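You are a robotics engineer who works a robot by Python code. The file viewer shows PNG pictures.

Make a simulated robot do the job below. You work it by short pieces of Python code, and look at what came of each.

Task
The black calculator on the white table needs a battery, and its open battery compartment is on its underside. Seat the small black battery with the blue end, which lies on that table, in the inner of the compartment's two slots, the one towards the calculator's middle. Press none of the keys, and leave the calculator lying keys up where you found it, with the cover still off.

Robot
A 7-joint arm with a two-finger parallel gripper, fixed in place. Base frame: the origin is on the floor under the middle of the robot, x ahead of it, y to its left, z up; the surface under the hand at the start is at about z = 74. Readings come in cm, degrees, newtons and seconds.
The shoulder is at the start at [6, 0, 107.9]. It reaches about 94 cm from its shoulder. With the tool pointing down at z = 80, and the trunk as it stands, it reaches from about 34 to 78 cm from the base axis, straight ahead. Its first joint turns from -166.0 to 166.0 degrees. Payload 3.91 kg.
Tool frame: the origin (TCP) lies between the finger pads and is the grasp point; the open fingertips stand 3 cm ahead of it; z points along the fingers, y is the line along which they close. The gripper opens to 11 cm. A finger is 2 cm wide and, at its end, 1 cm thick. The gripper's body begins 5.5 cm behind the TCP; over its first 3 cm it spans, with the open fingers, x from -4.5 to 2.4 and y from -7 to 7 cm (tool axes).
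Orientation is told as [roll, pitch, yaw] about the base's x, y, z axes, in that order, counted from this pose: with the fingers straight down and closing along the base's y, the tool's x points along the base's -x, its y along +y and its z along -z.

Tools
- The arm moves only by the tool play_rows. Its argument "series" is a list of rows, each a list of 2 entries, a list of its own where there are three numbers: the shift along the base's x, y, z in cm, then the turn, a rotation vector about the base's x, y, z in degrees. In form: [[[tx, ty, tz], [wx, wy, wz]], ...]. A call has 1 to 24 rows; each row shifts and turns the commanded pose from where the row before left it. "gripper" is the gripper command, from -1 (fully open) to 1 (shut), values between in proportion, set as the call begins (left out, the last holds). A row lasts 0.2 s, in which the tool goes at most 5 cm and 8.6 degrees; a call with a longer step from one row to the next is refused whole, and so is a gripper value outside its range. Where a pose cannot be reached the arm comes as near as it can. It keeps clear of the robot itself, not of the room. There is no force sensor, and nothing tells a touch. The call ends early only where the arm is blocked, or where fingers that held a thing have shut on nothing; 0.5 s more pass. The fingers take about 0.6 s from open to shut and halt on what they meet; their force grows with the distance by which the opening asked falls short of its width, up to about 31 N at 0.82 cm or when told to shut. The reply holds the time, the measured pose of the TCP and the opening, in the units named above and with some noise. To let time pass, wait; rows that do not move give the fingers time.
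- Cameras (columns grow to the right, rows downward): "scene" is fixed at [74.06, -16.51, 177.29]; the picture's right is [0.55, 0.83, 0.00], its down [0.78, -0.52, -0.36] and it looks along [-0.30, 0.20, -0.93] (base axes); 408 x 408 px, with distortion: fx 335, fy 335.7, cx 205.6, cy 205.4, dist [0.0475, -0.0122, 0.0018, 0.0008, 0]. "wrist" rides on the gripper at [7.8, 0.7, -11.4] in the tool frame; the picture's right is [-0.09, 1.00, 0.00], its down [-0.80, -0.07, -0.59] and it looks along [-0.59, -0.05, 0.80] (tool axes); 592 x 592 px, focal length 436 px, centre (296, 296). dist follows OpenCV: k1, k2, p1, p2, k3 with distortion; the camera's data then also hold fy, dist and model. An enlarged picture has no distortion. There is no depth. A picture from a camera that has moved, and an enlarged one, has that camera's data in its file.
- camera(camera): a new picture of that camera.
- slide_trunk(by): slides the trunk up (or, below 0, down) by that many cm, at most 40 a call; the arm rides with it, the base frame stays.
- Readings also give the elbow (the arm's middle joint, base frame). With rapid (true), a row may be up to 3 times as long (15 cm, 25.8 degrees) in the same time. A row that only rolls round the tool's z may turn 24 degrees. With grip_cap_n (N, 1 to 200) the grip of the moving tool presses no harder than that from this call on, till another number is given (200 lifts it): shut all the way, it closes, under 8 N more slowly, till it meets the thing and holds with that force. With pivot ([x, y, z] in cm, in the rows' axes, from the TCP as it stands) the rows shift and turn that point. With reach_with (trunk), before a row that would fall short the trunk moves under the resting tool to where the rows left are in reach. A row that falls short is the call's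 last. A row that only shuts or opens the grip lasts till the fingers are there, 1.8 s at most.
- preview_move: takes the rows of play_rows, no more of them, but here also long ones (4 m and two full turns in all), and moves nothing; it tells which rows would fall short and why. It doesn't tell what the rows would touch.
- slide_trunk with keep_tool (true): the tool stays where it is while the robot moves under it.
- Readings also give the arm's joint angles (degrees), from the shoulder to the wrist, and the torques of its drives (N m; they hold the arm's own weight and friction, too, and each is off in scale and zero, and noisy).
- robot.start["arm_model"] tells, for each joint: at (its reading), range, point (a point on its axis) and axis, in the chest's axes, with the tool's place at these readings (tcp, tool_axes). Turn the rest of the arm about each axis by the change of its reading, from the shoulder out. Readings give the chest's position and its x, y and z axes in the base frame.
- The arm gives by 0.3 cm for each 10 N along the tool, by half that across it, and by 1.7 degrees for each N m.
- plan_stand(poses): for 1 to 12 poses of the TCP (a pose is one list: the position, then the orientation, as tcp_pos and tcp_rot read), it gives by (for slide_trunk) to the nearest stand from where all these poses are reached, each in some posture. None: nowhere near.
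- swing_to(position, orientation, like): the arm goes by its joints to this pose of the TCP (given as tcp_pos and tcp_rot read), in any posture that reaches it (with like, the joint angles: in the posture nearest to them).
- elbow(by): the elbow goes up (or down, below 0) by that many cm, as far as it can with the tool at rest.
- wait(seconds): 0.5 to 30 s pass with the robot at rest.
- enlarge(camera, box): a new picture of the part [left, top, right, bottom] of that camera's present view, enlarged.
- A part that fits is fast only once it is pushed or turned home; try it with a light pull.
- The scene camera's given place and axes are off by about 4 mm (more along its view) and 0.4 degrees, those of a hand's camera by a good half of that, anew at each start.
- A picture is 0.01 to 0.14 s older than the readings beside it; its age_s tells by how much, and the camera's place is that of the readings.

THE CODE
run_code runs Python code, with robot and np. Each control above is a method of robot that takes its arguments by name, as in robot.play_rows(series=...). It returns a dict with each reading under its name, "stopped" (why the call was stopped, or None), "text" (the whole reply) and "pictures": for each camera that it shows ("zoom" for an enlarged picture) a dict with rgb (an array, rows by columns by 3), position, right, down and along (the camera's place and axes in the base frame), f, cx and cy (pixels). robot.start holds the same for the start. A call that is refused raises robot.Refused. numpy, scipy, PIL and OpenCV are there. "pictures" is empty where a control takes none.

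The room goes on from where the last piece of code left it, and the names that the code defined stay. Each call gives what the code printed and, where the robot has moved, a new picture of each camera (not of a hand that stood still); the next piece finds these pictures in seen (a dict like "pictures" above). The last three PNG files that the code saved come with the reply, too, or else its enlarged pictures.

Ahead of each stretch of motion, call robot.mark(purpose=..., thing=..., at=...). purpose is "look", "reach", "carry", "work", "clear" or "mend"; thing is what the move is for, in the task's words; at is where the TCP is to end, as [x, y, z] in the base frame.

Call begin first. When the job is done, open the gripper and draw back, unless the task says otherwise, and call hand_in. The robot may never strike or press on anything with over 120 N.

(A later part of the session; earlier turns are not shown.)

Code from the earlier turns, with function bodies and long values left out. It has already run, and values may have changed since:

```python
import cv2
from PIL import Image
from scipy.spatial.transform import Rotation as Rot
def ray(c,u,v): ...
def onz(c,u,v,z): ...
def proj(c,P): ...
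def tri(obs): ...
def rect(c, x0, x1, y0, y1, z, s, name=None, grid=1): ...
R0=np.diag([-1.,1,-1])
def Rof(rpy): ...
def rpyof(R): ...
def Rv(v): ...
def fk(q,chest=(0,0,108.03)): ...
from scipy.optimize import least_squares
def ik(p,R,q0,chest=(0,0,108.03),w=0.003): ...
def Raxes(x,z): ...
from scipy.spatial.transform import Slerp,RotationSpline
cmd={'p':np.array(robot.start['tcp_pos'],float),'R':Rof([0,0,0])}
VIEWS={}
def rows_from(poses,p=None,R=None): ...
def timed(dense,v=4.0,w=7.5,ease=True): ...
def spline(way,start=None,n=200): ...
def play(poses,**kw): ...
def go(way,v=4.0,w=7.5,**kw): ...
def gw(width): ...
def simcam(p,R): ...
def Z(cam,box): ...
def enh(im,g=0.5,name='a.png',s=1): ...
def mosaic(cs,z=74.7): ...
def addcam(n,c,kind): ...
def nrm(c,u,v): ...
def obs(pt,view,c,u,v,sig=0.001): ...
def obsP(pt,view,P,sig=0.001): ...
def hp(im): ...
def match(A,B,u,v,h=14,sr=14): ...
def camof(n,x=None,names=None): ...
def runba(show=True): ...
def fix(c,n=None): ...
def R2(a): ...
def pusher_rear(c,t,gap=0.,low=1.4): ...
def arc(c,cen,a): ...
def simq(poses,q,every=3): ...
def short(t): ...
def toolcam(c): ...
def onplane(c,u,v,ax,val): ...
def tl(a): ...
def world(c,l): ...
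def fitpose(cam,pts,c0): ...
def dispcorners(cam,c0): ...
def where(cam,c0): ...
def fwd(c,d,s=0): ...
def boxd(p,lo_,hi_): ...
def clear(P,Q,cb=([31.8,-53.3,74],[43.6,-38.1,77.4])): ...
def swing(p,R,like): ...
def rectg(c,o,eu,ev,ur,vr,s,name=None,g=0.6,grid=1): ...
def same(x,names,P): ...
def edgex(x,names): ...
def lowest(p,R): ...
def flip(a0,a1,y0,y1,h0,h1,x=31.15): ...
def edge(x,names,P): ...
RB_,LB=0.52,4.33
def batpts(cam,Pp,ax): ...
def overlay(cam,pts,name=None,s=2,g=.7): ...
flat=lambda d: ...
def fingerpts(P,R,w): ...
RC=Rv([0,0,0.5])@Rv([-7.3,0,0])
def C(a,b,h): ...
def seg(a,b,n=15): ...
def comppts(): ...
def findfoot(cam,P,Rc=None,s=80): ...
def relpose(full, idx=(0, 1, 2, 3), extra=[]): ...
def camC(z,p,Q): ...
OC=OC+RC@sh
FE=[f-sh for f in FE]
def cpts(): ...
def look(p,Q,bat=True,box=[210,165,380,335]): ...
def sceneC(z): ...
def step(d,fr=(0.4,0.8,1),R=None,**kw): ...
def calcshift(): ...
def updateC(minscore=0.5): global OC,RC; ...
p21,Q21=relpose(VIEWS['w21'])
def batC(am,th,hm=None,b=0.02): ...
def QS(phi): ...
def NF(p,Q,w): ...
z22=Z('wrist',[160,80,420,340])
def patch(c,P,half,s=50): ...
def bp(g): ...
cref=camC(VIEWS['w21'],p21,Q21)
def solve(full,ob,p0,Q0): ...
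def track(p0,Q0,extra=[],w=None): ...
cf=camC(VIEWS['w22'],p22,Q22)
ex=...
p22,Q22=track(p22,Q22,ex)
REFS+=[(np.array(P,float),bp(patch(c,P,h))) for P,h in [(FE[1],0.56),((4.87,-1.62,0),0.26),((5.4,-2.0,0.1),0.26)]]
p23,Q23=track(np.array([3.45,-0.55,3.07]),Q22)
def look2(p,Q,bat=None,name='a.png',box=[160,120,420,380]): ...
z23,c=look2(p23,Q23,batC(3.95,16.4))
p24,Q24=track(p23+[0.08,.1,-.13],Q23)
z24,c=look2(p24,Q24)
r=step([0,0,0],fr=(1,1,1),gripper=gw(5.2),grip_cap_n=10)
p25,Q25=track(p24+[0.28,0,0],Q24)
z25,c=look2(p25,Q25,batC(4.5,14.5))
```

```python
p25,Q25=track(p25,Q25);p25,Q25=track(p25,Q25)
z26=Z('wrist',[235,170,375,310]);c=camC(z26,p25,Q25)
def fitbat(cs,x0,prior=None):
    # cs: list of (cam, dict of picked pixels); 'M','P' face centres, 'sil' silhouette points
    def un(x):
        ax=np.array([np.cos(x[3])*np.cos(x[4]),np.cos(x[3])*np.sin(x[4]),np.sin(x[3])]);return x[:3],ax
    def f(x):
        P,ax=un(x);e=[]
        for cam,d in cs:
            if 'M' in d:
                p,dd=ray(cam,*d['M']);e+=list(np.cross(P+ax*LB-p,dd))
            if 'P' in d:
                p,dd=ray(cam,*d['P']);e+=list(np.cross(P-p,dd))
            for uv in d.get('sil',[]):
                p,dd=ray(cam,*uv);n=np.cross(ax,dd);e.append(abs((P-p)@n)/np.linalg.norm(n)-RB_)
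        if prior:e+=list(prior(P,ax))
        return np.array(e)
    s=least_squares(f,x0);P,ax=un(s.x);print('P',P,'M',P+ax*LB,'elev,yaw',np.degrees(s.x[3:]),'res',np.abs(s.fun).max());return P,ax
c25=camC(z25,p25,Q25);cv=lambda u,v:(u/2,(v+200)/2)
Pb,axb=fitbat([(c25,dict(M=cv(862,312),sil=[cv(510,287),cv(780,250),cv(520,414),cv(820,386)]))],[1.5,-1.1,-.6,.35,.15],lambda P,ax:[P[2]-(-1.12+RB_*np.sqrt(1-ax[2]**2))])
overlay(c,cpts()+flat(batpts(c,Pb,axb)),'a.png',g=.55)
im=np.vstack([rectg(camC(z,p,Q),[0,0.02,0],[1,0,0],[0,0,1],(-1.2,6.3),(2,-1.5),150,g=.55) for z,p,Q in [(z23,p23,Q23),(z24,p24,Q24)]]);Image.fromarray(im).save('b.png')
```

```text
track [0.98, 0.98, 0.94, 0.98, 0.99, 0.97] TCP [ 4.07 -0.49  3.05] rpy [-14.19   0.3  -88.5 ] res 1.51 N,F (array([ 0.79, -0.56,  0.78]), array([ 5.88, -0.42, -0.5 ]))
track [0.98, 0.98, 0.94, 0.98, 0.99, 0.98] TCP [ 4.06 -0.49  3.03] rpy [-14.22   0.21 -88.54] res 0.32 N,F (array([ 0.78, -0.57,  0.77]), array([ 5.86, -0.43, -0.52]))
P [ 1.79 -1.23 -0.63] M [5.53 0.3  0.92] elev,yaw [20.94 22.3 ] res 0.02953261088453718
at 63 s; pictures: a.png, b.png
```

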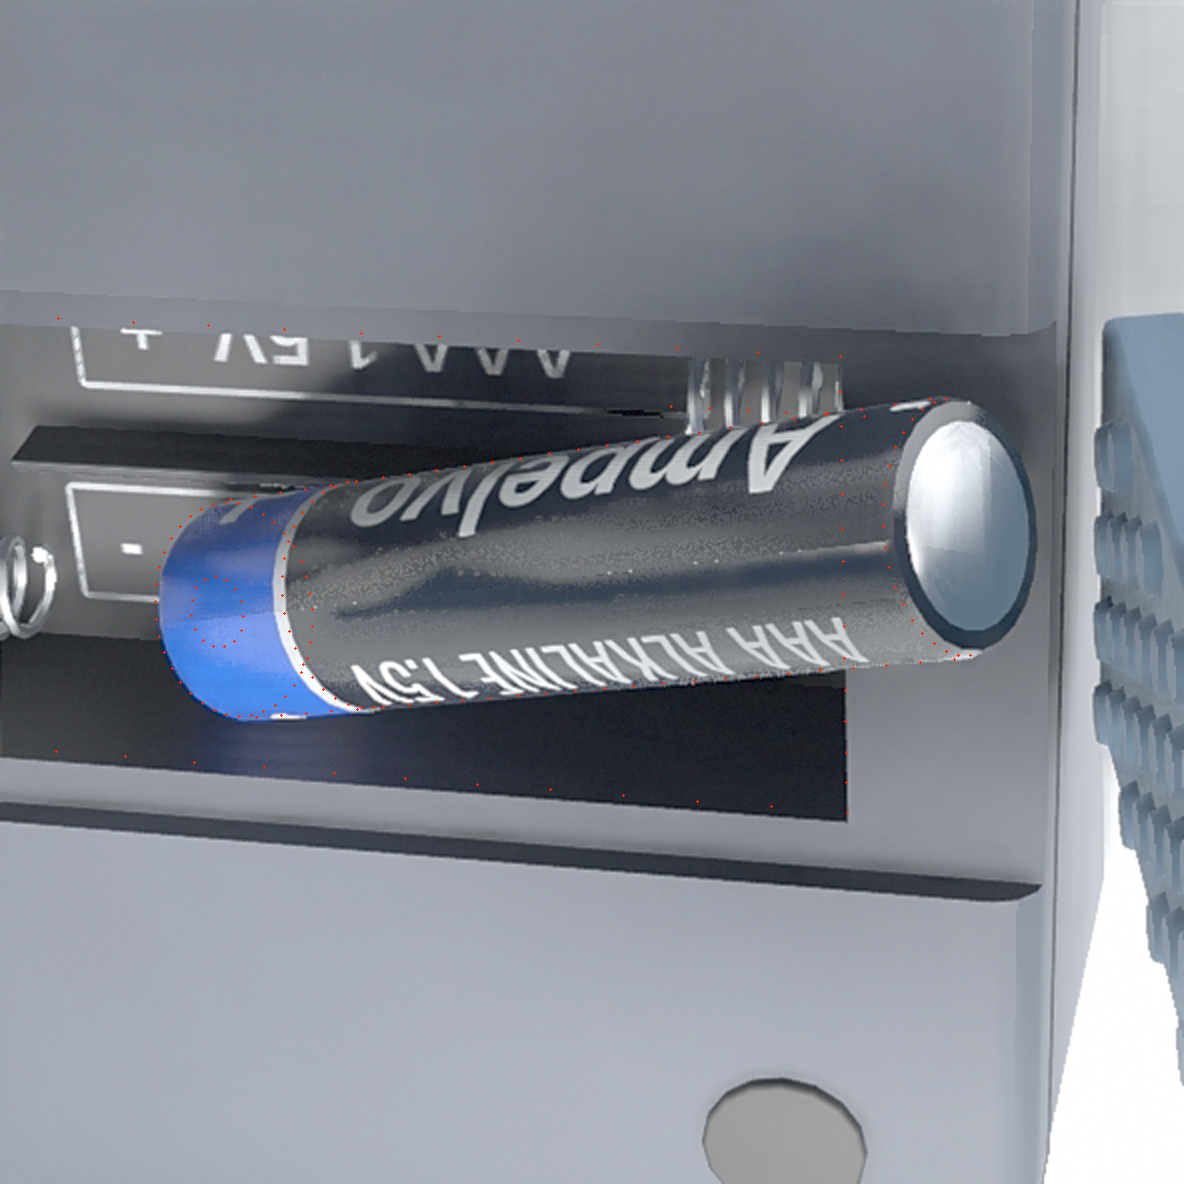

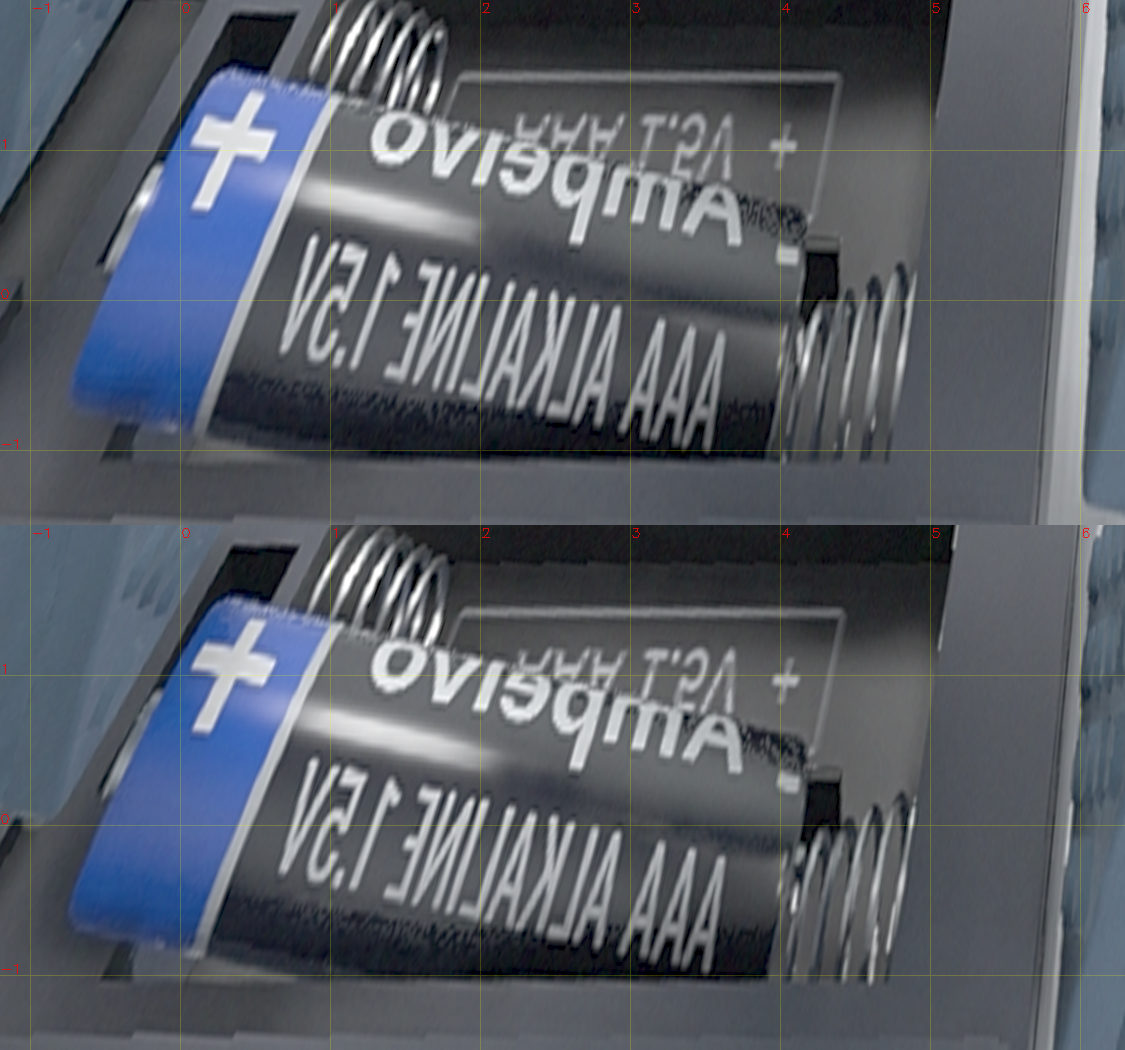

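```python
def setC(p,Q):
    global OC,RC
    Rn=cmd['R']@Q.T;yaw=rpyof(Rn@R0)[2];RC=Rv([0,0,yaw])@Rv([-7.3,0,0]);o=np.array(r['tcp_pos'])*.5+cmd['p']*.5-RC@p;OC=np.r_[o[:2],OC[2]];print('OC',OC,yaw)
setC(p25,Q25)
zt=np.cross(np.cross(axb,[0,0,-1.]),axb);QK=Raxes(-axb,zt);pk=Pb+axb*4.3-QK[:,2]*2.72;print(pk,rpyof(QK))
robot.mark(purpose='mend',thing='the small black battery with the blue end',at=C(*pk).round(1).tolist())
S_=Slerp([0,1],Rot.from_matrix([cmd['R'],RC@QK]))
way=[(C(4.35,-0.5,5.0),S_(0.08).as_matrix()),(C(4.5,-0.3,5.7),S_(0.45).as_matrix()),(C(*(pk+[0,0,1.5])),RC@QK)]
poses=timed(spline(way),v=1.5,w=8.3);print(len(poses),robot.preview_move(series=rows_from(poses+[(C(*pk),RC@QK)]))['text'])
def batclear(p,Q,w,P,ax):
    pc=RC.T@(p-OC);Qc=RC.T@Q;m=9
    for sy in(-1,1):
        for t in(0,1):
            for x in(-1,0,1):
                for z in(3,2.5,2,1.5):
                    q=pc+Qc@[x,sy*(w/2+t),z]-P;s=q@ax;m=min(m,np.hypot(max(0,np.linalg.norm(q-s*ax)-RB_),max(0,-s,s-LB)))
    return round(float(m),2)
print([batclear(*p,5.25,Pb,axb) for p in poses],[batclear(*p,2.4,Pb,axb) for p in poses])
r=play(poses)
VIEWS['w27']=robot.camera(camera='wrist')['pictures']['wrist'];updateC();p27,Q27=relpose(VIEWS['w27'])
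z27=Z('wrist',[200,100,390,290]);c=camC(z27,p27,Q27);overlay(c,cpts()+flat(batpts(c,Pb,axb)),'a.png',g=.6);
```

```text
OC [ 37.29 -42.22  76.46] 0.5678799071001008
[ 4.61 -0.08  3.45] [  0.   -20.94  22.3 ]
17 every row is in reach
[0.38, 0.45, 0.93, 1.21, 1.44, 1.62, 1.78, 1.91, 2.02, 2.12, 2.21, 2.28, 2.33, 2.36, 2.38, 2.35, 2.33] [0.0, 0.17, 0.66, 0.93, 1.04, 1.14, 1.22, 1.28, 1.32, 1.36, 1.38, 1.39, 1.38, 1.35, 1.26, 1.17, 1.12]
clock: 66.9
tcp_pos: [41.99, -41.73, 81.34]
tcp_rot: [-7.1, -18.3, 25.4]
grip_width: 5.25
joint angles: [84.0, 58.1, 39.3, 102.3, -40.3, 23.1, -50.4]
joint torques: [1.02, -19.88, 4.64, -2.41, 0.14, -0.26, -0.03]
elbow: [11.8, -33.37, 126.11]
joints allow a turn about the tool's z of: [310.0, -140.0]
trunk travel left (down, up): [-52.4, 8.6]
chest position: [0.06, -0.05, 107.97]
chest axes: [[1.0, 0.0, 0.0001], [0.0, 1.0, 0.0], [-0.0001, 0.0, 1.0]]
cmd [ 41.89 -41.62  81.37] [ -7.1  -18.03  25.24]
feet shift [(array([0.11, 0.1 , 0.  ]), 0.37), (array([-0.3 ,  0.29,  0.  ]), 0.12), (array([ 0.07, -0.09,  0.  ]), 0.69), (array([ 0.02, -0.08,  0.  ]), 0.67)]
feet shift [(array([ 0.26, -0.14,  0.  ]), 0.34), (array([-0.3 ,  0.29,  0.  ]), 0.05), (array([ 0.03, -0.01,  0.  ]), 0.68), (array([-0.03,  0.  ,  0.  ]), 0.68)]
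OC [ 37.36 -42.3   76.46] [-7.3   0.    0.72]
n 2 TCP in C [ 4.62 -0.2   4.91] rpy [ -0.   -21.03  22.41] | reading [ 4.7  -0.18  4.95] cmd [ 4.53 -0.    4.96] res 0.009057212567938677
at 67 s; pictures: scene, wrist, a.png
```

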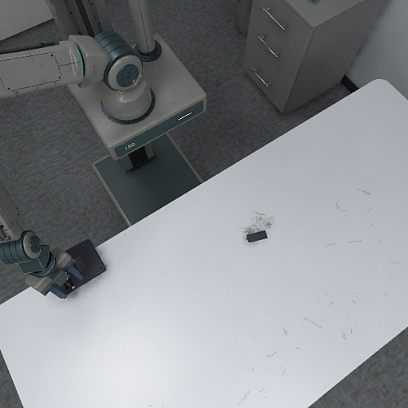

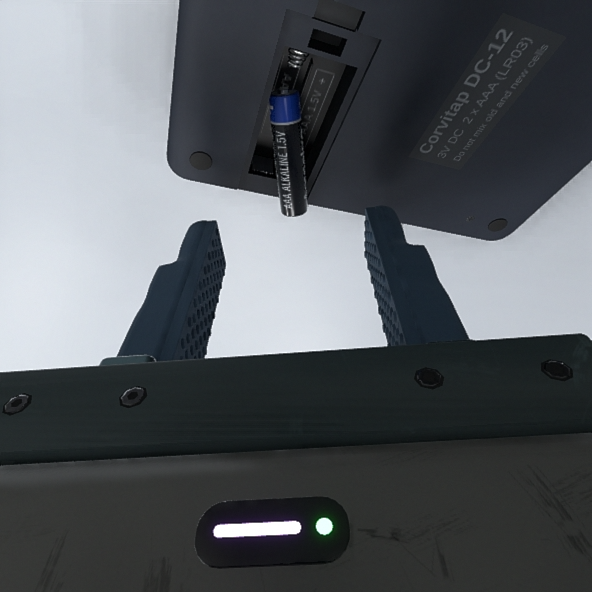

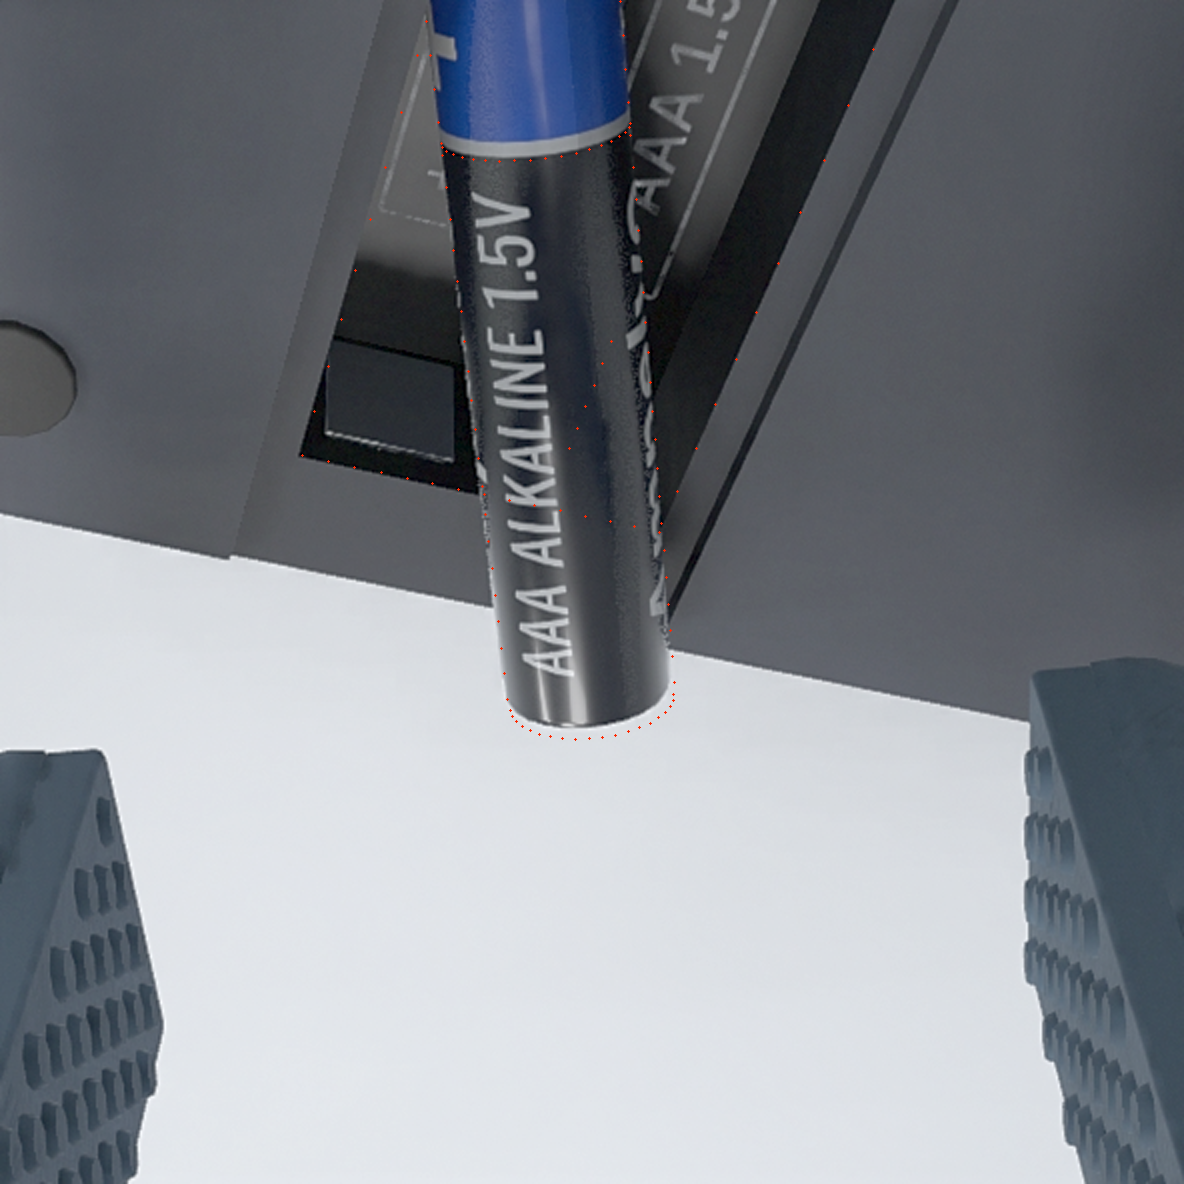

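```python
c27=camC(z27,p27,Q27)
Pb,axb=fitbat([(c25,dict(M=cv(862,312),sil=[cv(510,287),cv(780,250),cv(520,414),cv(820,386)])),(c27,dict(sil=[(441/2,140/2),(630/2,120/2),(504/2,690/2),(670/2,670/2)]))],[1.79,-1.2,-.6,.35,.38],lambda P,ax:[P[2]-(-1.12+RB_*np.sqrt(1-ax[2]**2))])
Pb=Pb-0.03*axb
zt=np.cross(np.cross(axb,[0,0,-1.]),axb);QK=Raxes(-axb,zt);pk=Pb+axb*4.3-QK[:,2]*2.75;print(pk,rpyof(QK),pk+QK@[1,1,3.04])
r=step(pk-p27,fr=(.3,.7,.92,1),R=RC@QK,gripper=gw(2.2),grip_cap_n=15)
def cornerpose(p,Q,z,picks):
    full=robot.camera(camera='wrist')['pictures']['wrist'];c=camC(z,p,Q);cf=camC(full,p,Q)
    return [(P,proj(cf,onplane(c,u/2-.25,v/2-.25,2,P[2]))) for P,(u,v) in picks]
VIEWS['w28']=robot.camera(camera='wrist')['pictures']['wrist'];p28,Q28=relpose(VIEWS['w28'])
print('lowest corner',p28+Q28@[1,1,3.04],'P,M in tool',Q28.T@(Pb-p28),Q28.T@(Pb+axb*LB-p28))
z28=Z('wrist',[200,100,390,290]);c=camC(z28,p28,Q28);overlay(c,cpts()+flat(batpts(c,Pb,axb)),'a.png',g=.6);
```

```text
P [ 1.76 -1.24 -0.63] M [5.52 0.28 0.87] elev,yaw [20.25 21.9 ] res 0.028660185771368973
[ 4.59 -0.1   3.43] [ -0.   -20.25  21.9 ] [4.32 0.87 0.23]
clock: 68.1
tcp_pos: [41.94, -41.75, 79.76]
tcp_rot: [-6.9, -17.6, 25.1]
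grip_width: 2.75
joint angles: [82.5, 59.2, 37.3, 101.6, -41.0, 21.9, -49.5]
joint torques: [1.55, -19.87, 4.81, -3.18, 0.18, -0.2, -0.15]
elbow: [12.83, -33.62, 124.8]
joints allow a turn about the tool's z of: [310.0, -140.0]
trunk travel left (down, up): [-52.4, 8.6]
chest position: [0.08, -0.06, 107.97]
chest axes: [[1.0, 0.0, -0.0001], [0.0, 1.0, 0.0001], [0.0001, -0.0001, 1.0]]
cmd [ 41.85 -41.71  79.89] [ -7.1  -17.39  24.91]
n 2 TCP in C [4.59 0.1  3.37] rpy [  0.15 -20.34  22.27] | reading [4.64 0.05 3.46] cmd [4.5  0.09 3.47] res 0.00940481312142083
lowest corner [4.32 1.07 0.18] P,M in tool [ 4.36 -0.17  2.67] [ 0.03 -0.19  2.67]
at 68 s; pictures: scene, wrist, a.png
```

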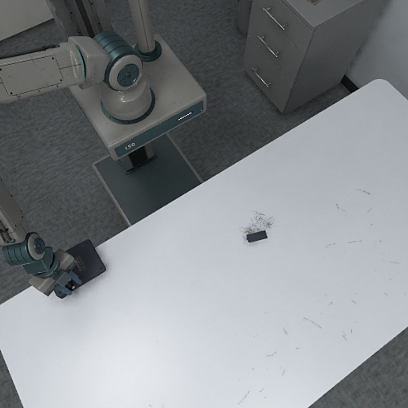

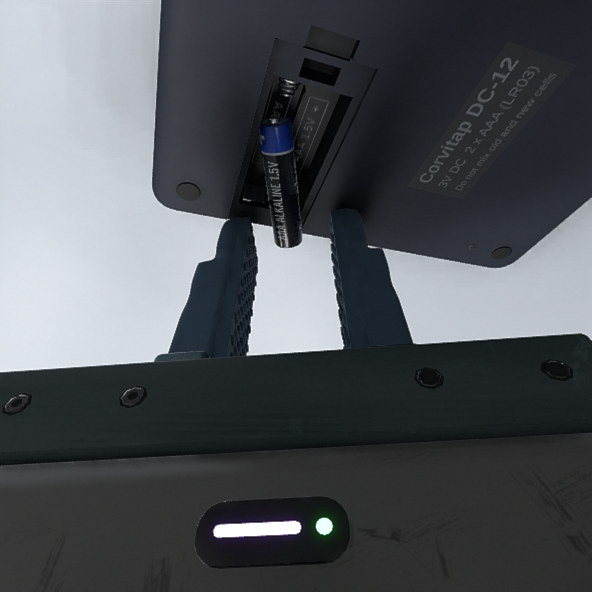

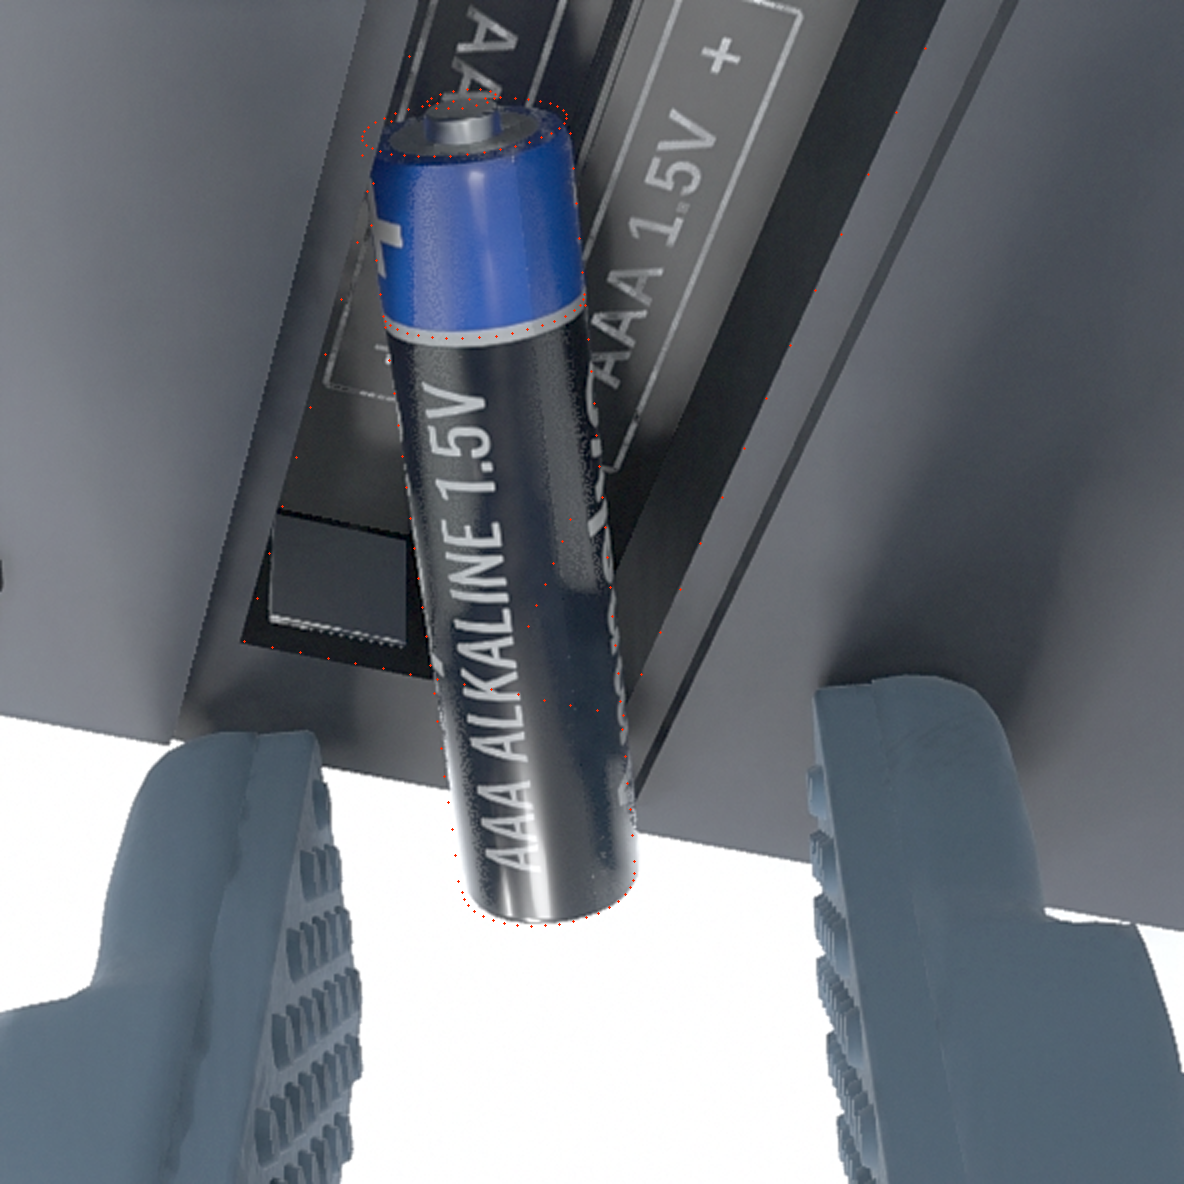

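```python
r=step(QK@[0,-0.14,0]+[0,0,0.09],fr=(1,))
r=step([0,0,0],fr=(1,),gripper=1,grip_cap_n=15)
z29=Z('wrist',[200,100,390,290]);tc=toolcam(z29);a=overlay(tc,flat(batpts(tc,np.array([4.38,0,2.74]),np.array([-1.,0,0]))),None,s=1,g=.6)
if 0.85<r['grip_width']<1.1:
    Qh=Slerp([0,1],Rot.from_matrix([QK,R0]))
    r=go([(C(*(pk+[0,0,1.2])),RC@Qh(0.12).as_matrix()),(C(3.9,-0.1,4.3),RC@R0)],v=0.9,w=6)
    z30=Z('wrist',[200,100,390,290]);tc=toolcam(z30);b=overlay(tc,flat(batpts(tc,np.array([4.38,0,2.74]),np.array([-1.,0,0]))),None,s=1,g=.6);Image.fromarray(np.hstack([a,b])).save('c.png')
    updateC();VIEWS['w30']=robot.camera(camera='wrist')['pictures']['wrist'];p30,Q30=relpose(VIEWS['w30']);BPT=np.array([4.38,0,2.74]);AXT=np.array([-1.,0,0]);look(p30,Q30,True,[190,70,400,280])
```

```text
clock: 68.7
tcp_pos: [41.97, -41.79, 79.91]
tcp_rot: [-7.0, -17.6, 25.1]
grip_width: 2.26
joint angles: [82.5, 59.2, 37.4, 101.5, -40.9, 22.1, -49.6]
joint torques: [0.82, -20.49, 5.39, -3.01, 0.12, -0.13, -0.09]
elbow: [12.83, -33.62, 124.8]
joints allow a turn about the tool's z of: [310.0, -140.0]
trunk travel left (down, up): [-52.4, 8.6]
chest position: [0.08, -0.07, 107.96]
chest axes: [[1.0, 0.0, -0.0001], [0.0, 1.0, 0.0002], [0.0001, -0.0002, 1.0]]
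cmd [ 41.91 -41.83  79.99] [ -7.1  -17.39  24.91]
clock: 69.9
tcp_pos: [41.85, -41.78, 79.96]
tcp_rot: [-7.0, -17.6, 25.1]
grip_width: 0.96
joint angles: [82.5, 59.2, 37.4, 101.6, -40.9, 22.0, -49.6]
joint torques: [1.03, -20.76, 4.4, -2.28, 0.15, -0.09, 0.0]
elbow: [12.82, -33.54, 124.94]
joints allow a turn about the tool's z of: [310.0, -140.0]
trunk travel left (down, up): [-52.4, 8.6]
chest position: [0.07, -0.06, 107.97]
chest axes: [[1.0, 0.0, 0.0], [0.0, 1.0, 0.0001], [0.0, -0.0001, 1.0]]
cmd [ 41.91 -41.83  79.99] [ -7.1  -17.39  24.91]
clock: 71.9
tcp_pos: [41.23, -41.74, 80.94]
tcp_rot: [-7.5, -0.2, 0.8]
grip_width: 0.96
joint angles: [60.1, 51.5, 16.3, 99.5, -37.0, 29.2, -18.8]
joint torques: [1.1, -22.19, 0.92, -3.89, -0.14, 0.1, 0.0]
elbow: [22.77, -27.21, 128.32]
joints allow a turn about the tool's z of: [270.0, -170.0]
trunk travel left (down, up): [-52.4, 8.6]
chest position: [0.08, -0.04, 107.96]
chest axes: [[1.0, 0.0, -0.0002], [0.0, 1.0, -0.0001], [0.0002, 0.0001, 1.0]]
cmd [ 41.26 -41.81  80.73] [-7.3   0.    0.72]
feet shift [(array([-0.11,  0.29,  0.  ]), 0.21), (array([-0.  , -0.12,  0.  ]), 0.54), (array([ 0.04,  0.01, -0.  ]), 0.66), (array([-0.  , -0.05, -0.  ]), 0.66)]
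feet shift [(array([-0.06,  0.29,  0.  ]), 0.21), (array([ 0.05, -0.06,  0.  ]), 0.54), (array([0.01, 0.04, 0.  ]), 0.68), (array([ 0.01,  0.03, -0.  ]), 0.67)]
OC [ 37.38 -42.35  76.46] [-7.3  -0.    0.44]
n 2 TCP in C [ 3.98 -0.11  4.4 ] rpy [-0.13 -0.19  0.48] | reading [ 3.76 -0.08  4.36] cmd [ 3.88 -0.03  4.31] res 0.005191707460596717
at 72 s; pictures: scene, wrist, c.png, a.png, b.png
```

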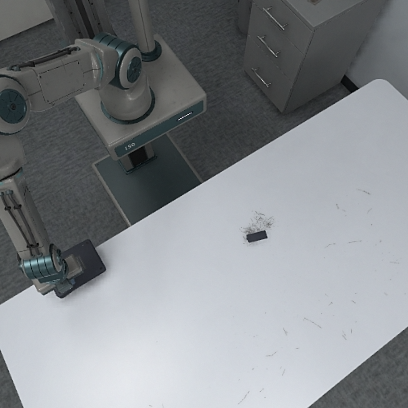

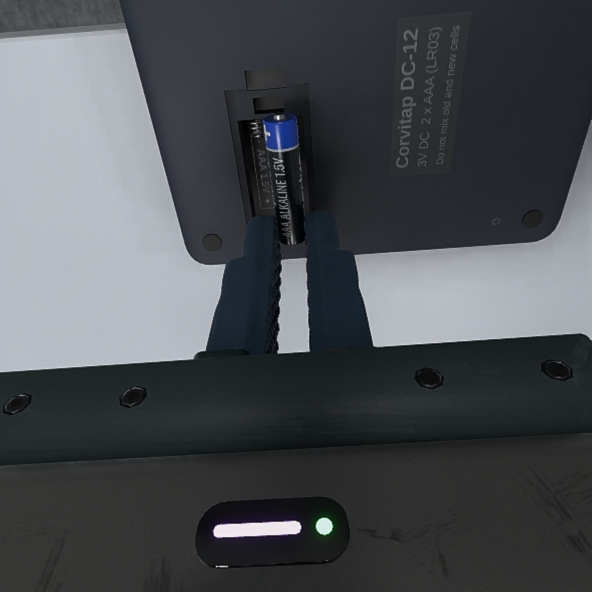

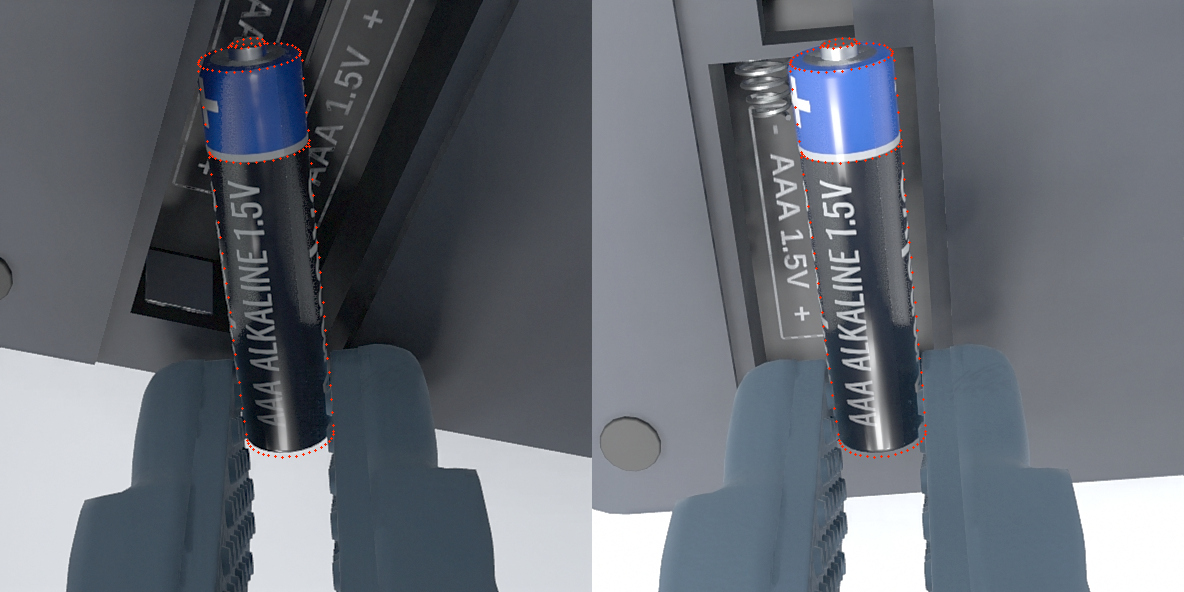

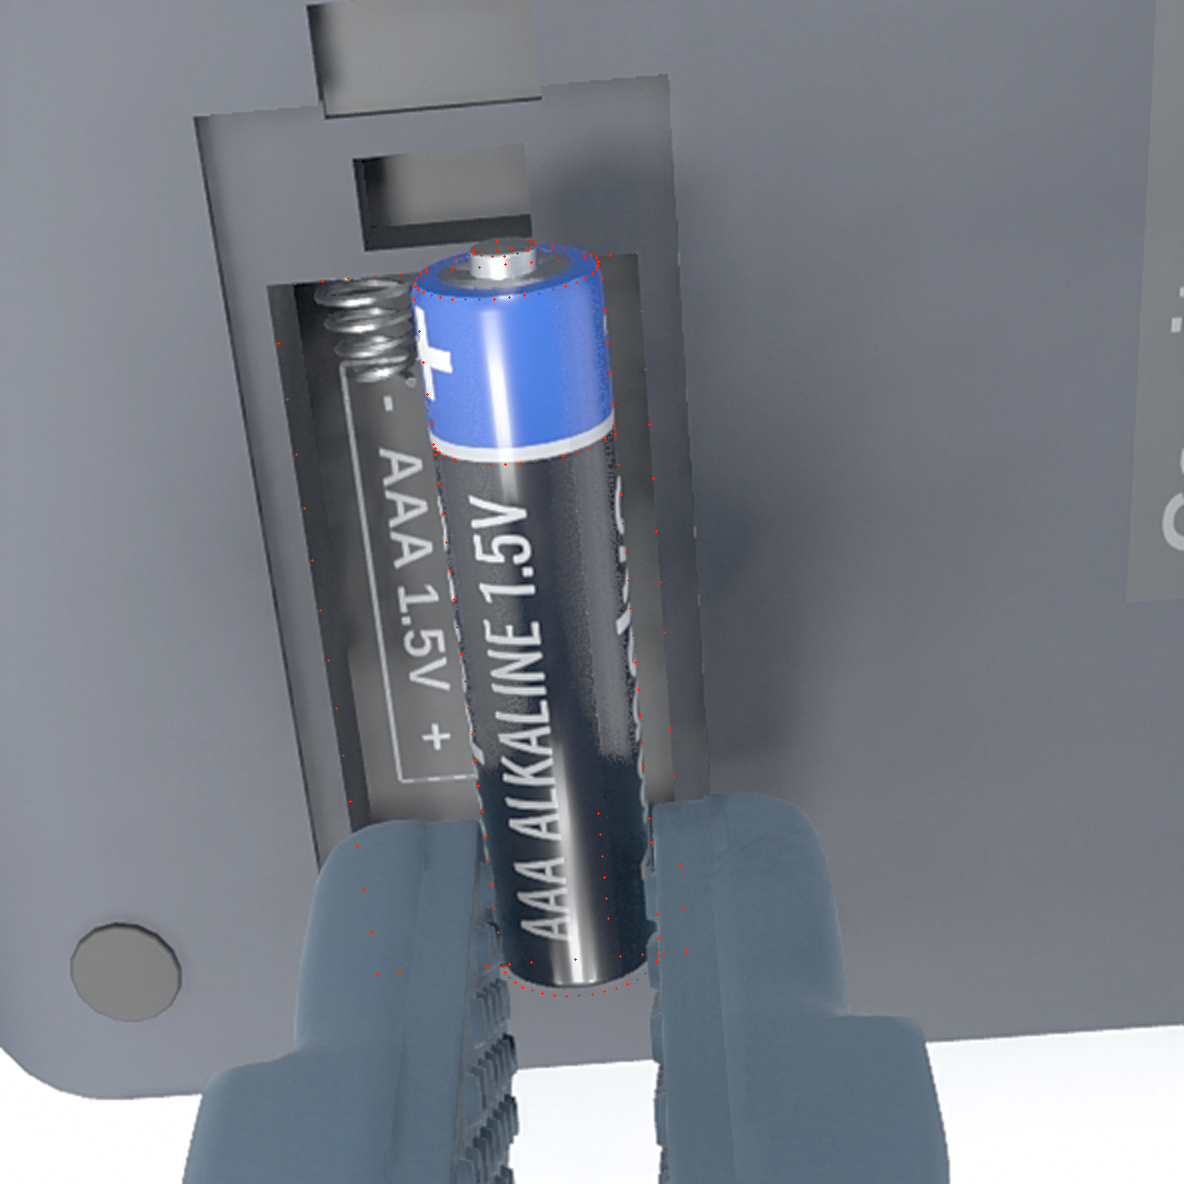

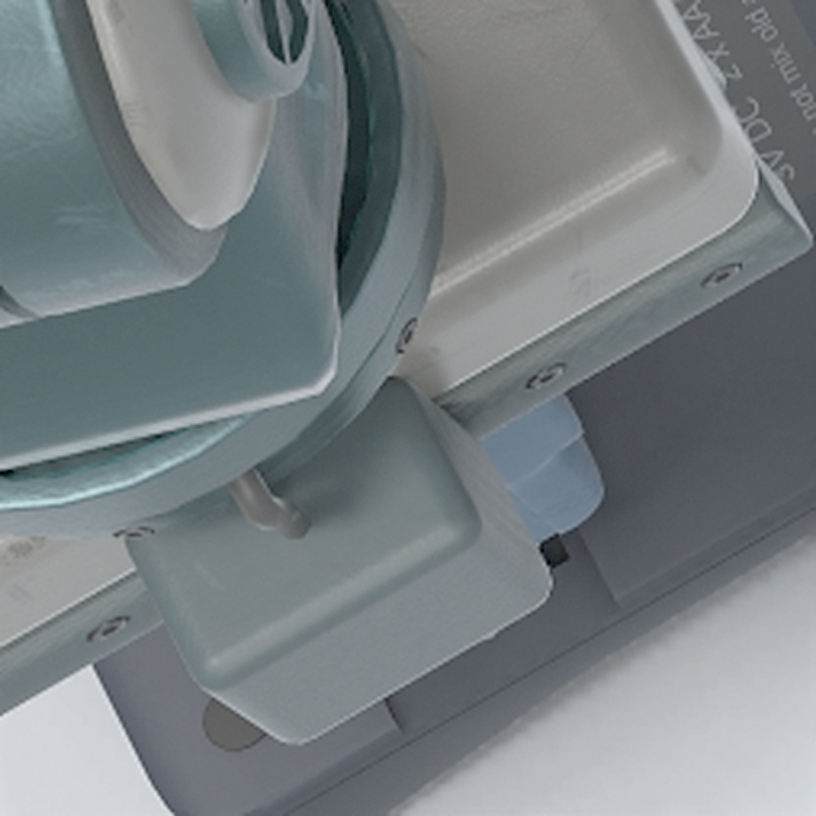

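```python
r=step(np.array([3.84,-0.08,3.36])-p30,fr=(.35,.75,1),R=RC@R0)
VIEWS['w31']=robot.camera(camera='wrist')['pictures']['wrist'];p31,Q31=relpose(VIEWS['w31']);look(p31,Q31,True,[190,70,400,280]);print(p31+Q31@BPT,p31+Q31@(BPT+AXT*4.3))
```

```text
clock: 72.8
tcp_pos: [41.15, -41.91, 79.74]
tcp_rot: [-7.4, -0.2, 0.3]
grip_width: 0.96
joint angles: [59.6, 52.8, 15.4, 99.0, -37.3, 28.3, -18.2]
joint torques: [0.93, -21.11, 1.12, -4.0, -0.12, 0.09, -0.04]
elbow: [23.49, -27.33, 128.37]
joints allow a turn about the tool's z of: [270.0, -170.0]
trunk travel left (down, up): [-52.4, 8.6]
chest position: [0.07, -0.05, 107.97]
chest axes: [[1.0, 0.0, 0.0], [0.0, 1.0, 0.0], [0.0, 0.0, 1.0]]
cmd [ 41.12 -41.91  79.7 ] [-7.3  -0.    0.44]
n 2 TCP in C [ 3.9  -0.1   3.34] rpy [-0.04 -0.05  0.08] | reading [ 3.79 -0.04  3.34] cmd [ 3.75 -0.01  3.26] res 0.0041913922166259
[-0.48 -0.11  0.6 ] [ 3.82 -0.1   0.6 ]
at 73 s; pictures: scene, wrist, a.png, b.png
```

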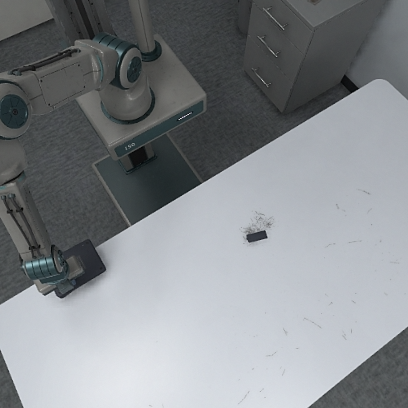

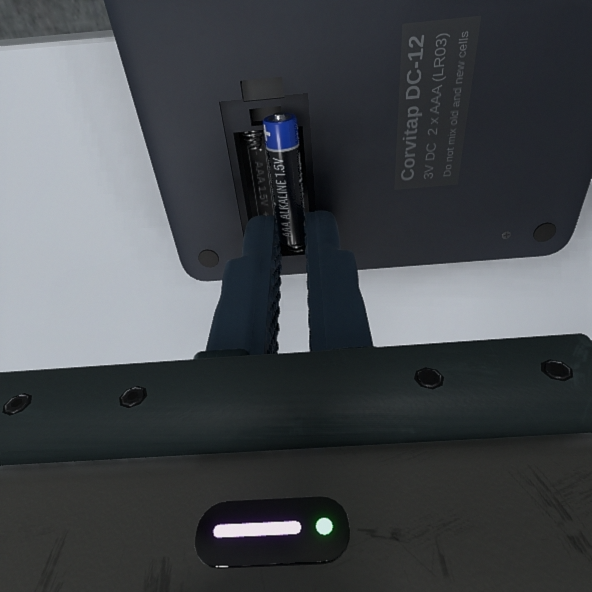

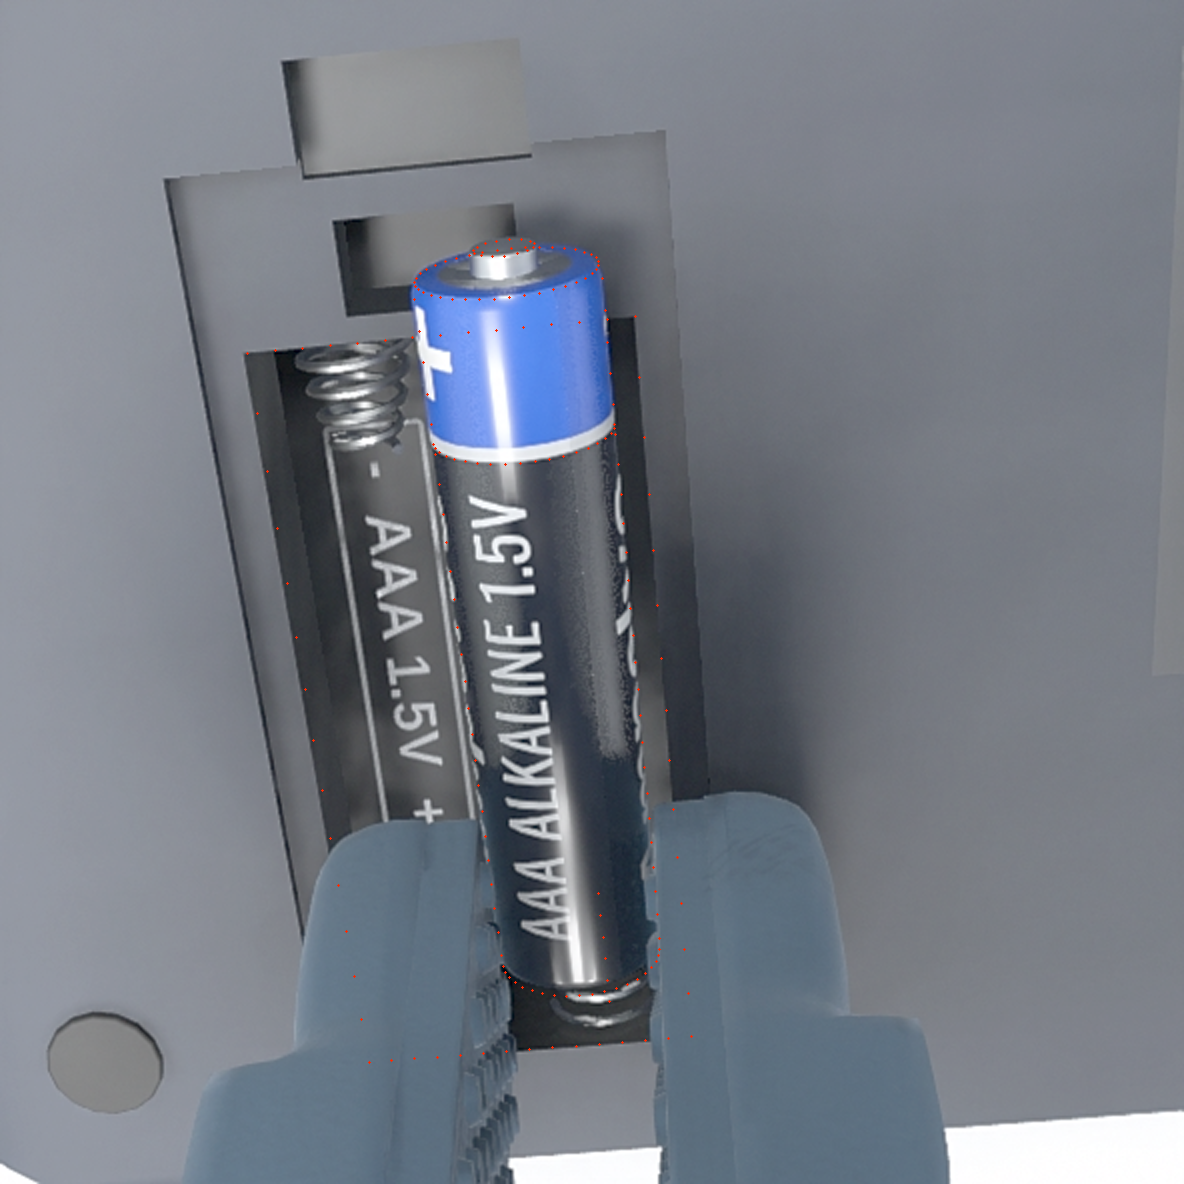

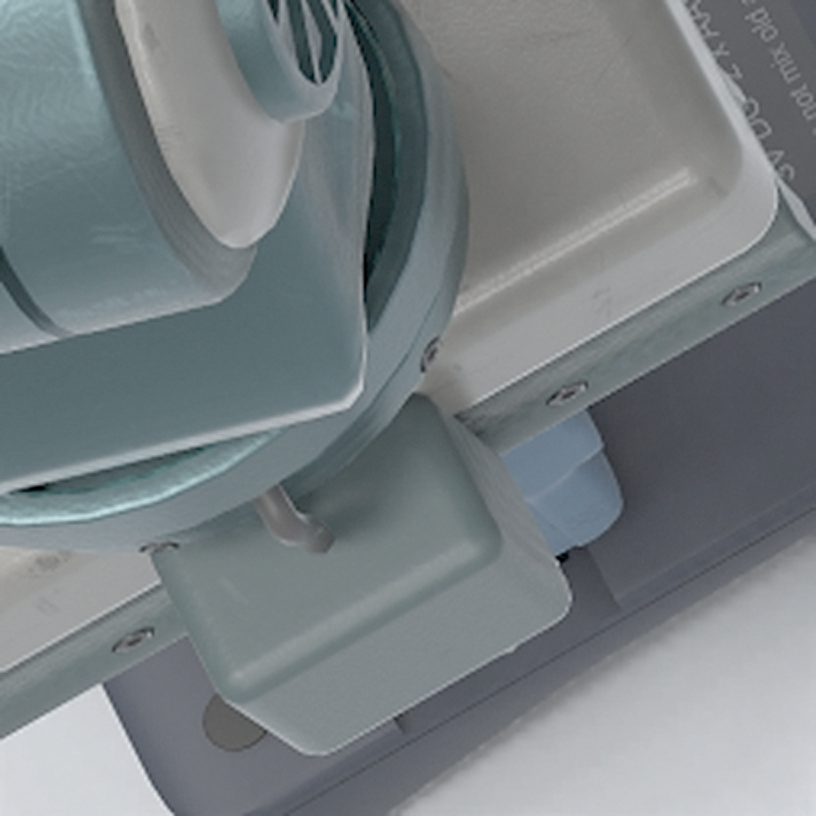

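```python
r=step([0,0,0],fr=(1,),gripper=gw(1.45))
VIEWS['w32']=robot.camera(camera='wrist')['pictures']['wrist'];p32,Q32=relpose(VIEWS['w32'])
z32=Z('wrist',[190,70,400,280]);c=camC(z32,p32,Q32);overlay(c,cpts()+flat(batpts(c,*batC(3.92,16.5))),'a.png',g=.6);
```

```text
clock: 73.4
tcp_pos: [41.15, -41.93, 79.7]
tcp_rot: [-7.4, -0.2, 0.3]
grip_width: 1.44
joint angles: [59.6, 52.8, 15.4, 98.9, -37.3, 28.3, -18.2]
joint torques: [1.05, -21.69, 1.48, -3.91, 0.02, 0.11, -0.08]
elbow: [23.49, -27.33, 128.37]
joints allow a turn about the tool's z of: [270.0, -170.0]
trunk travel left (down, up): [-52.4, 8.6]
chest position: [0.07, -0.06, 107.97]
chest axes: [[1.0, 0.0, 0.0], [0.0, 1.0, 0.0001], [0.0, -0.0001, 1.0]]
cmd [ 41.12 -41.91  79.7 ] [-7.3  -0.    0.44]
n 2 TCP in C [ 3.88 -0.1   3.27] rpy [-0.06 -0.04  0.13] | reading [ 3.79 -0.06  3.31] cmd [ 3.75 -0.01  3.26] res 0.0028557836533309455
at 73 s; pictures: scene, wrist, a.png
```

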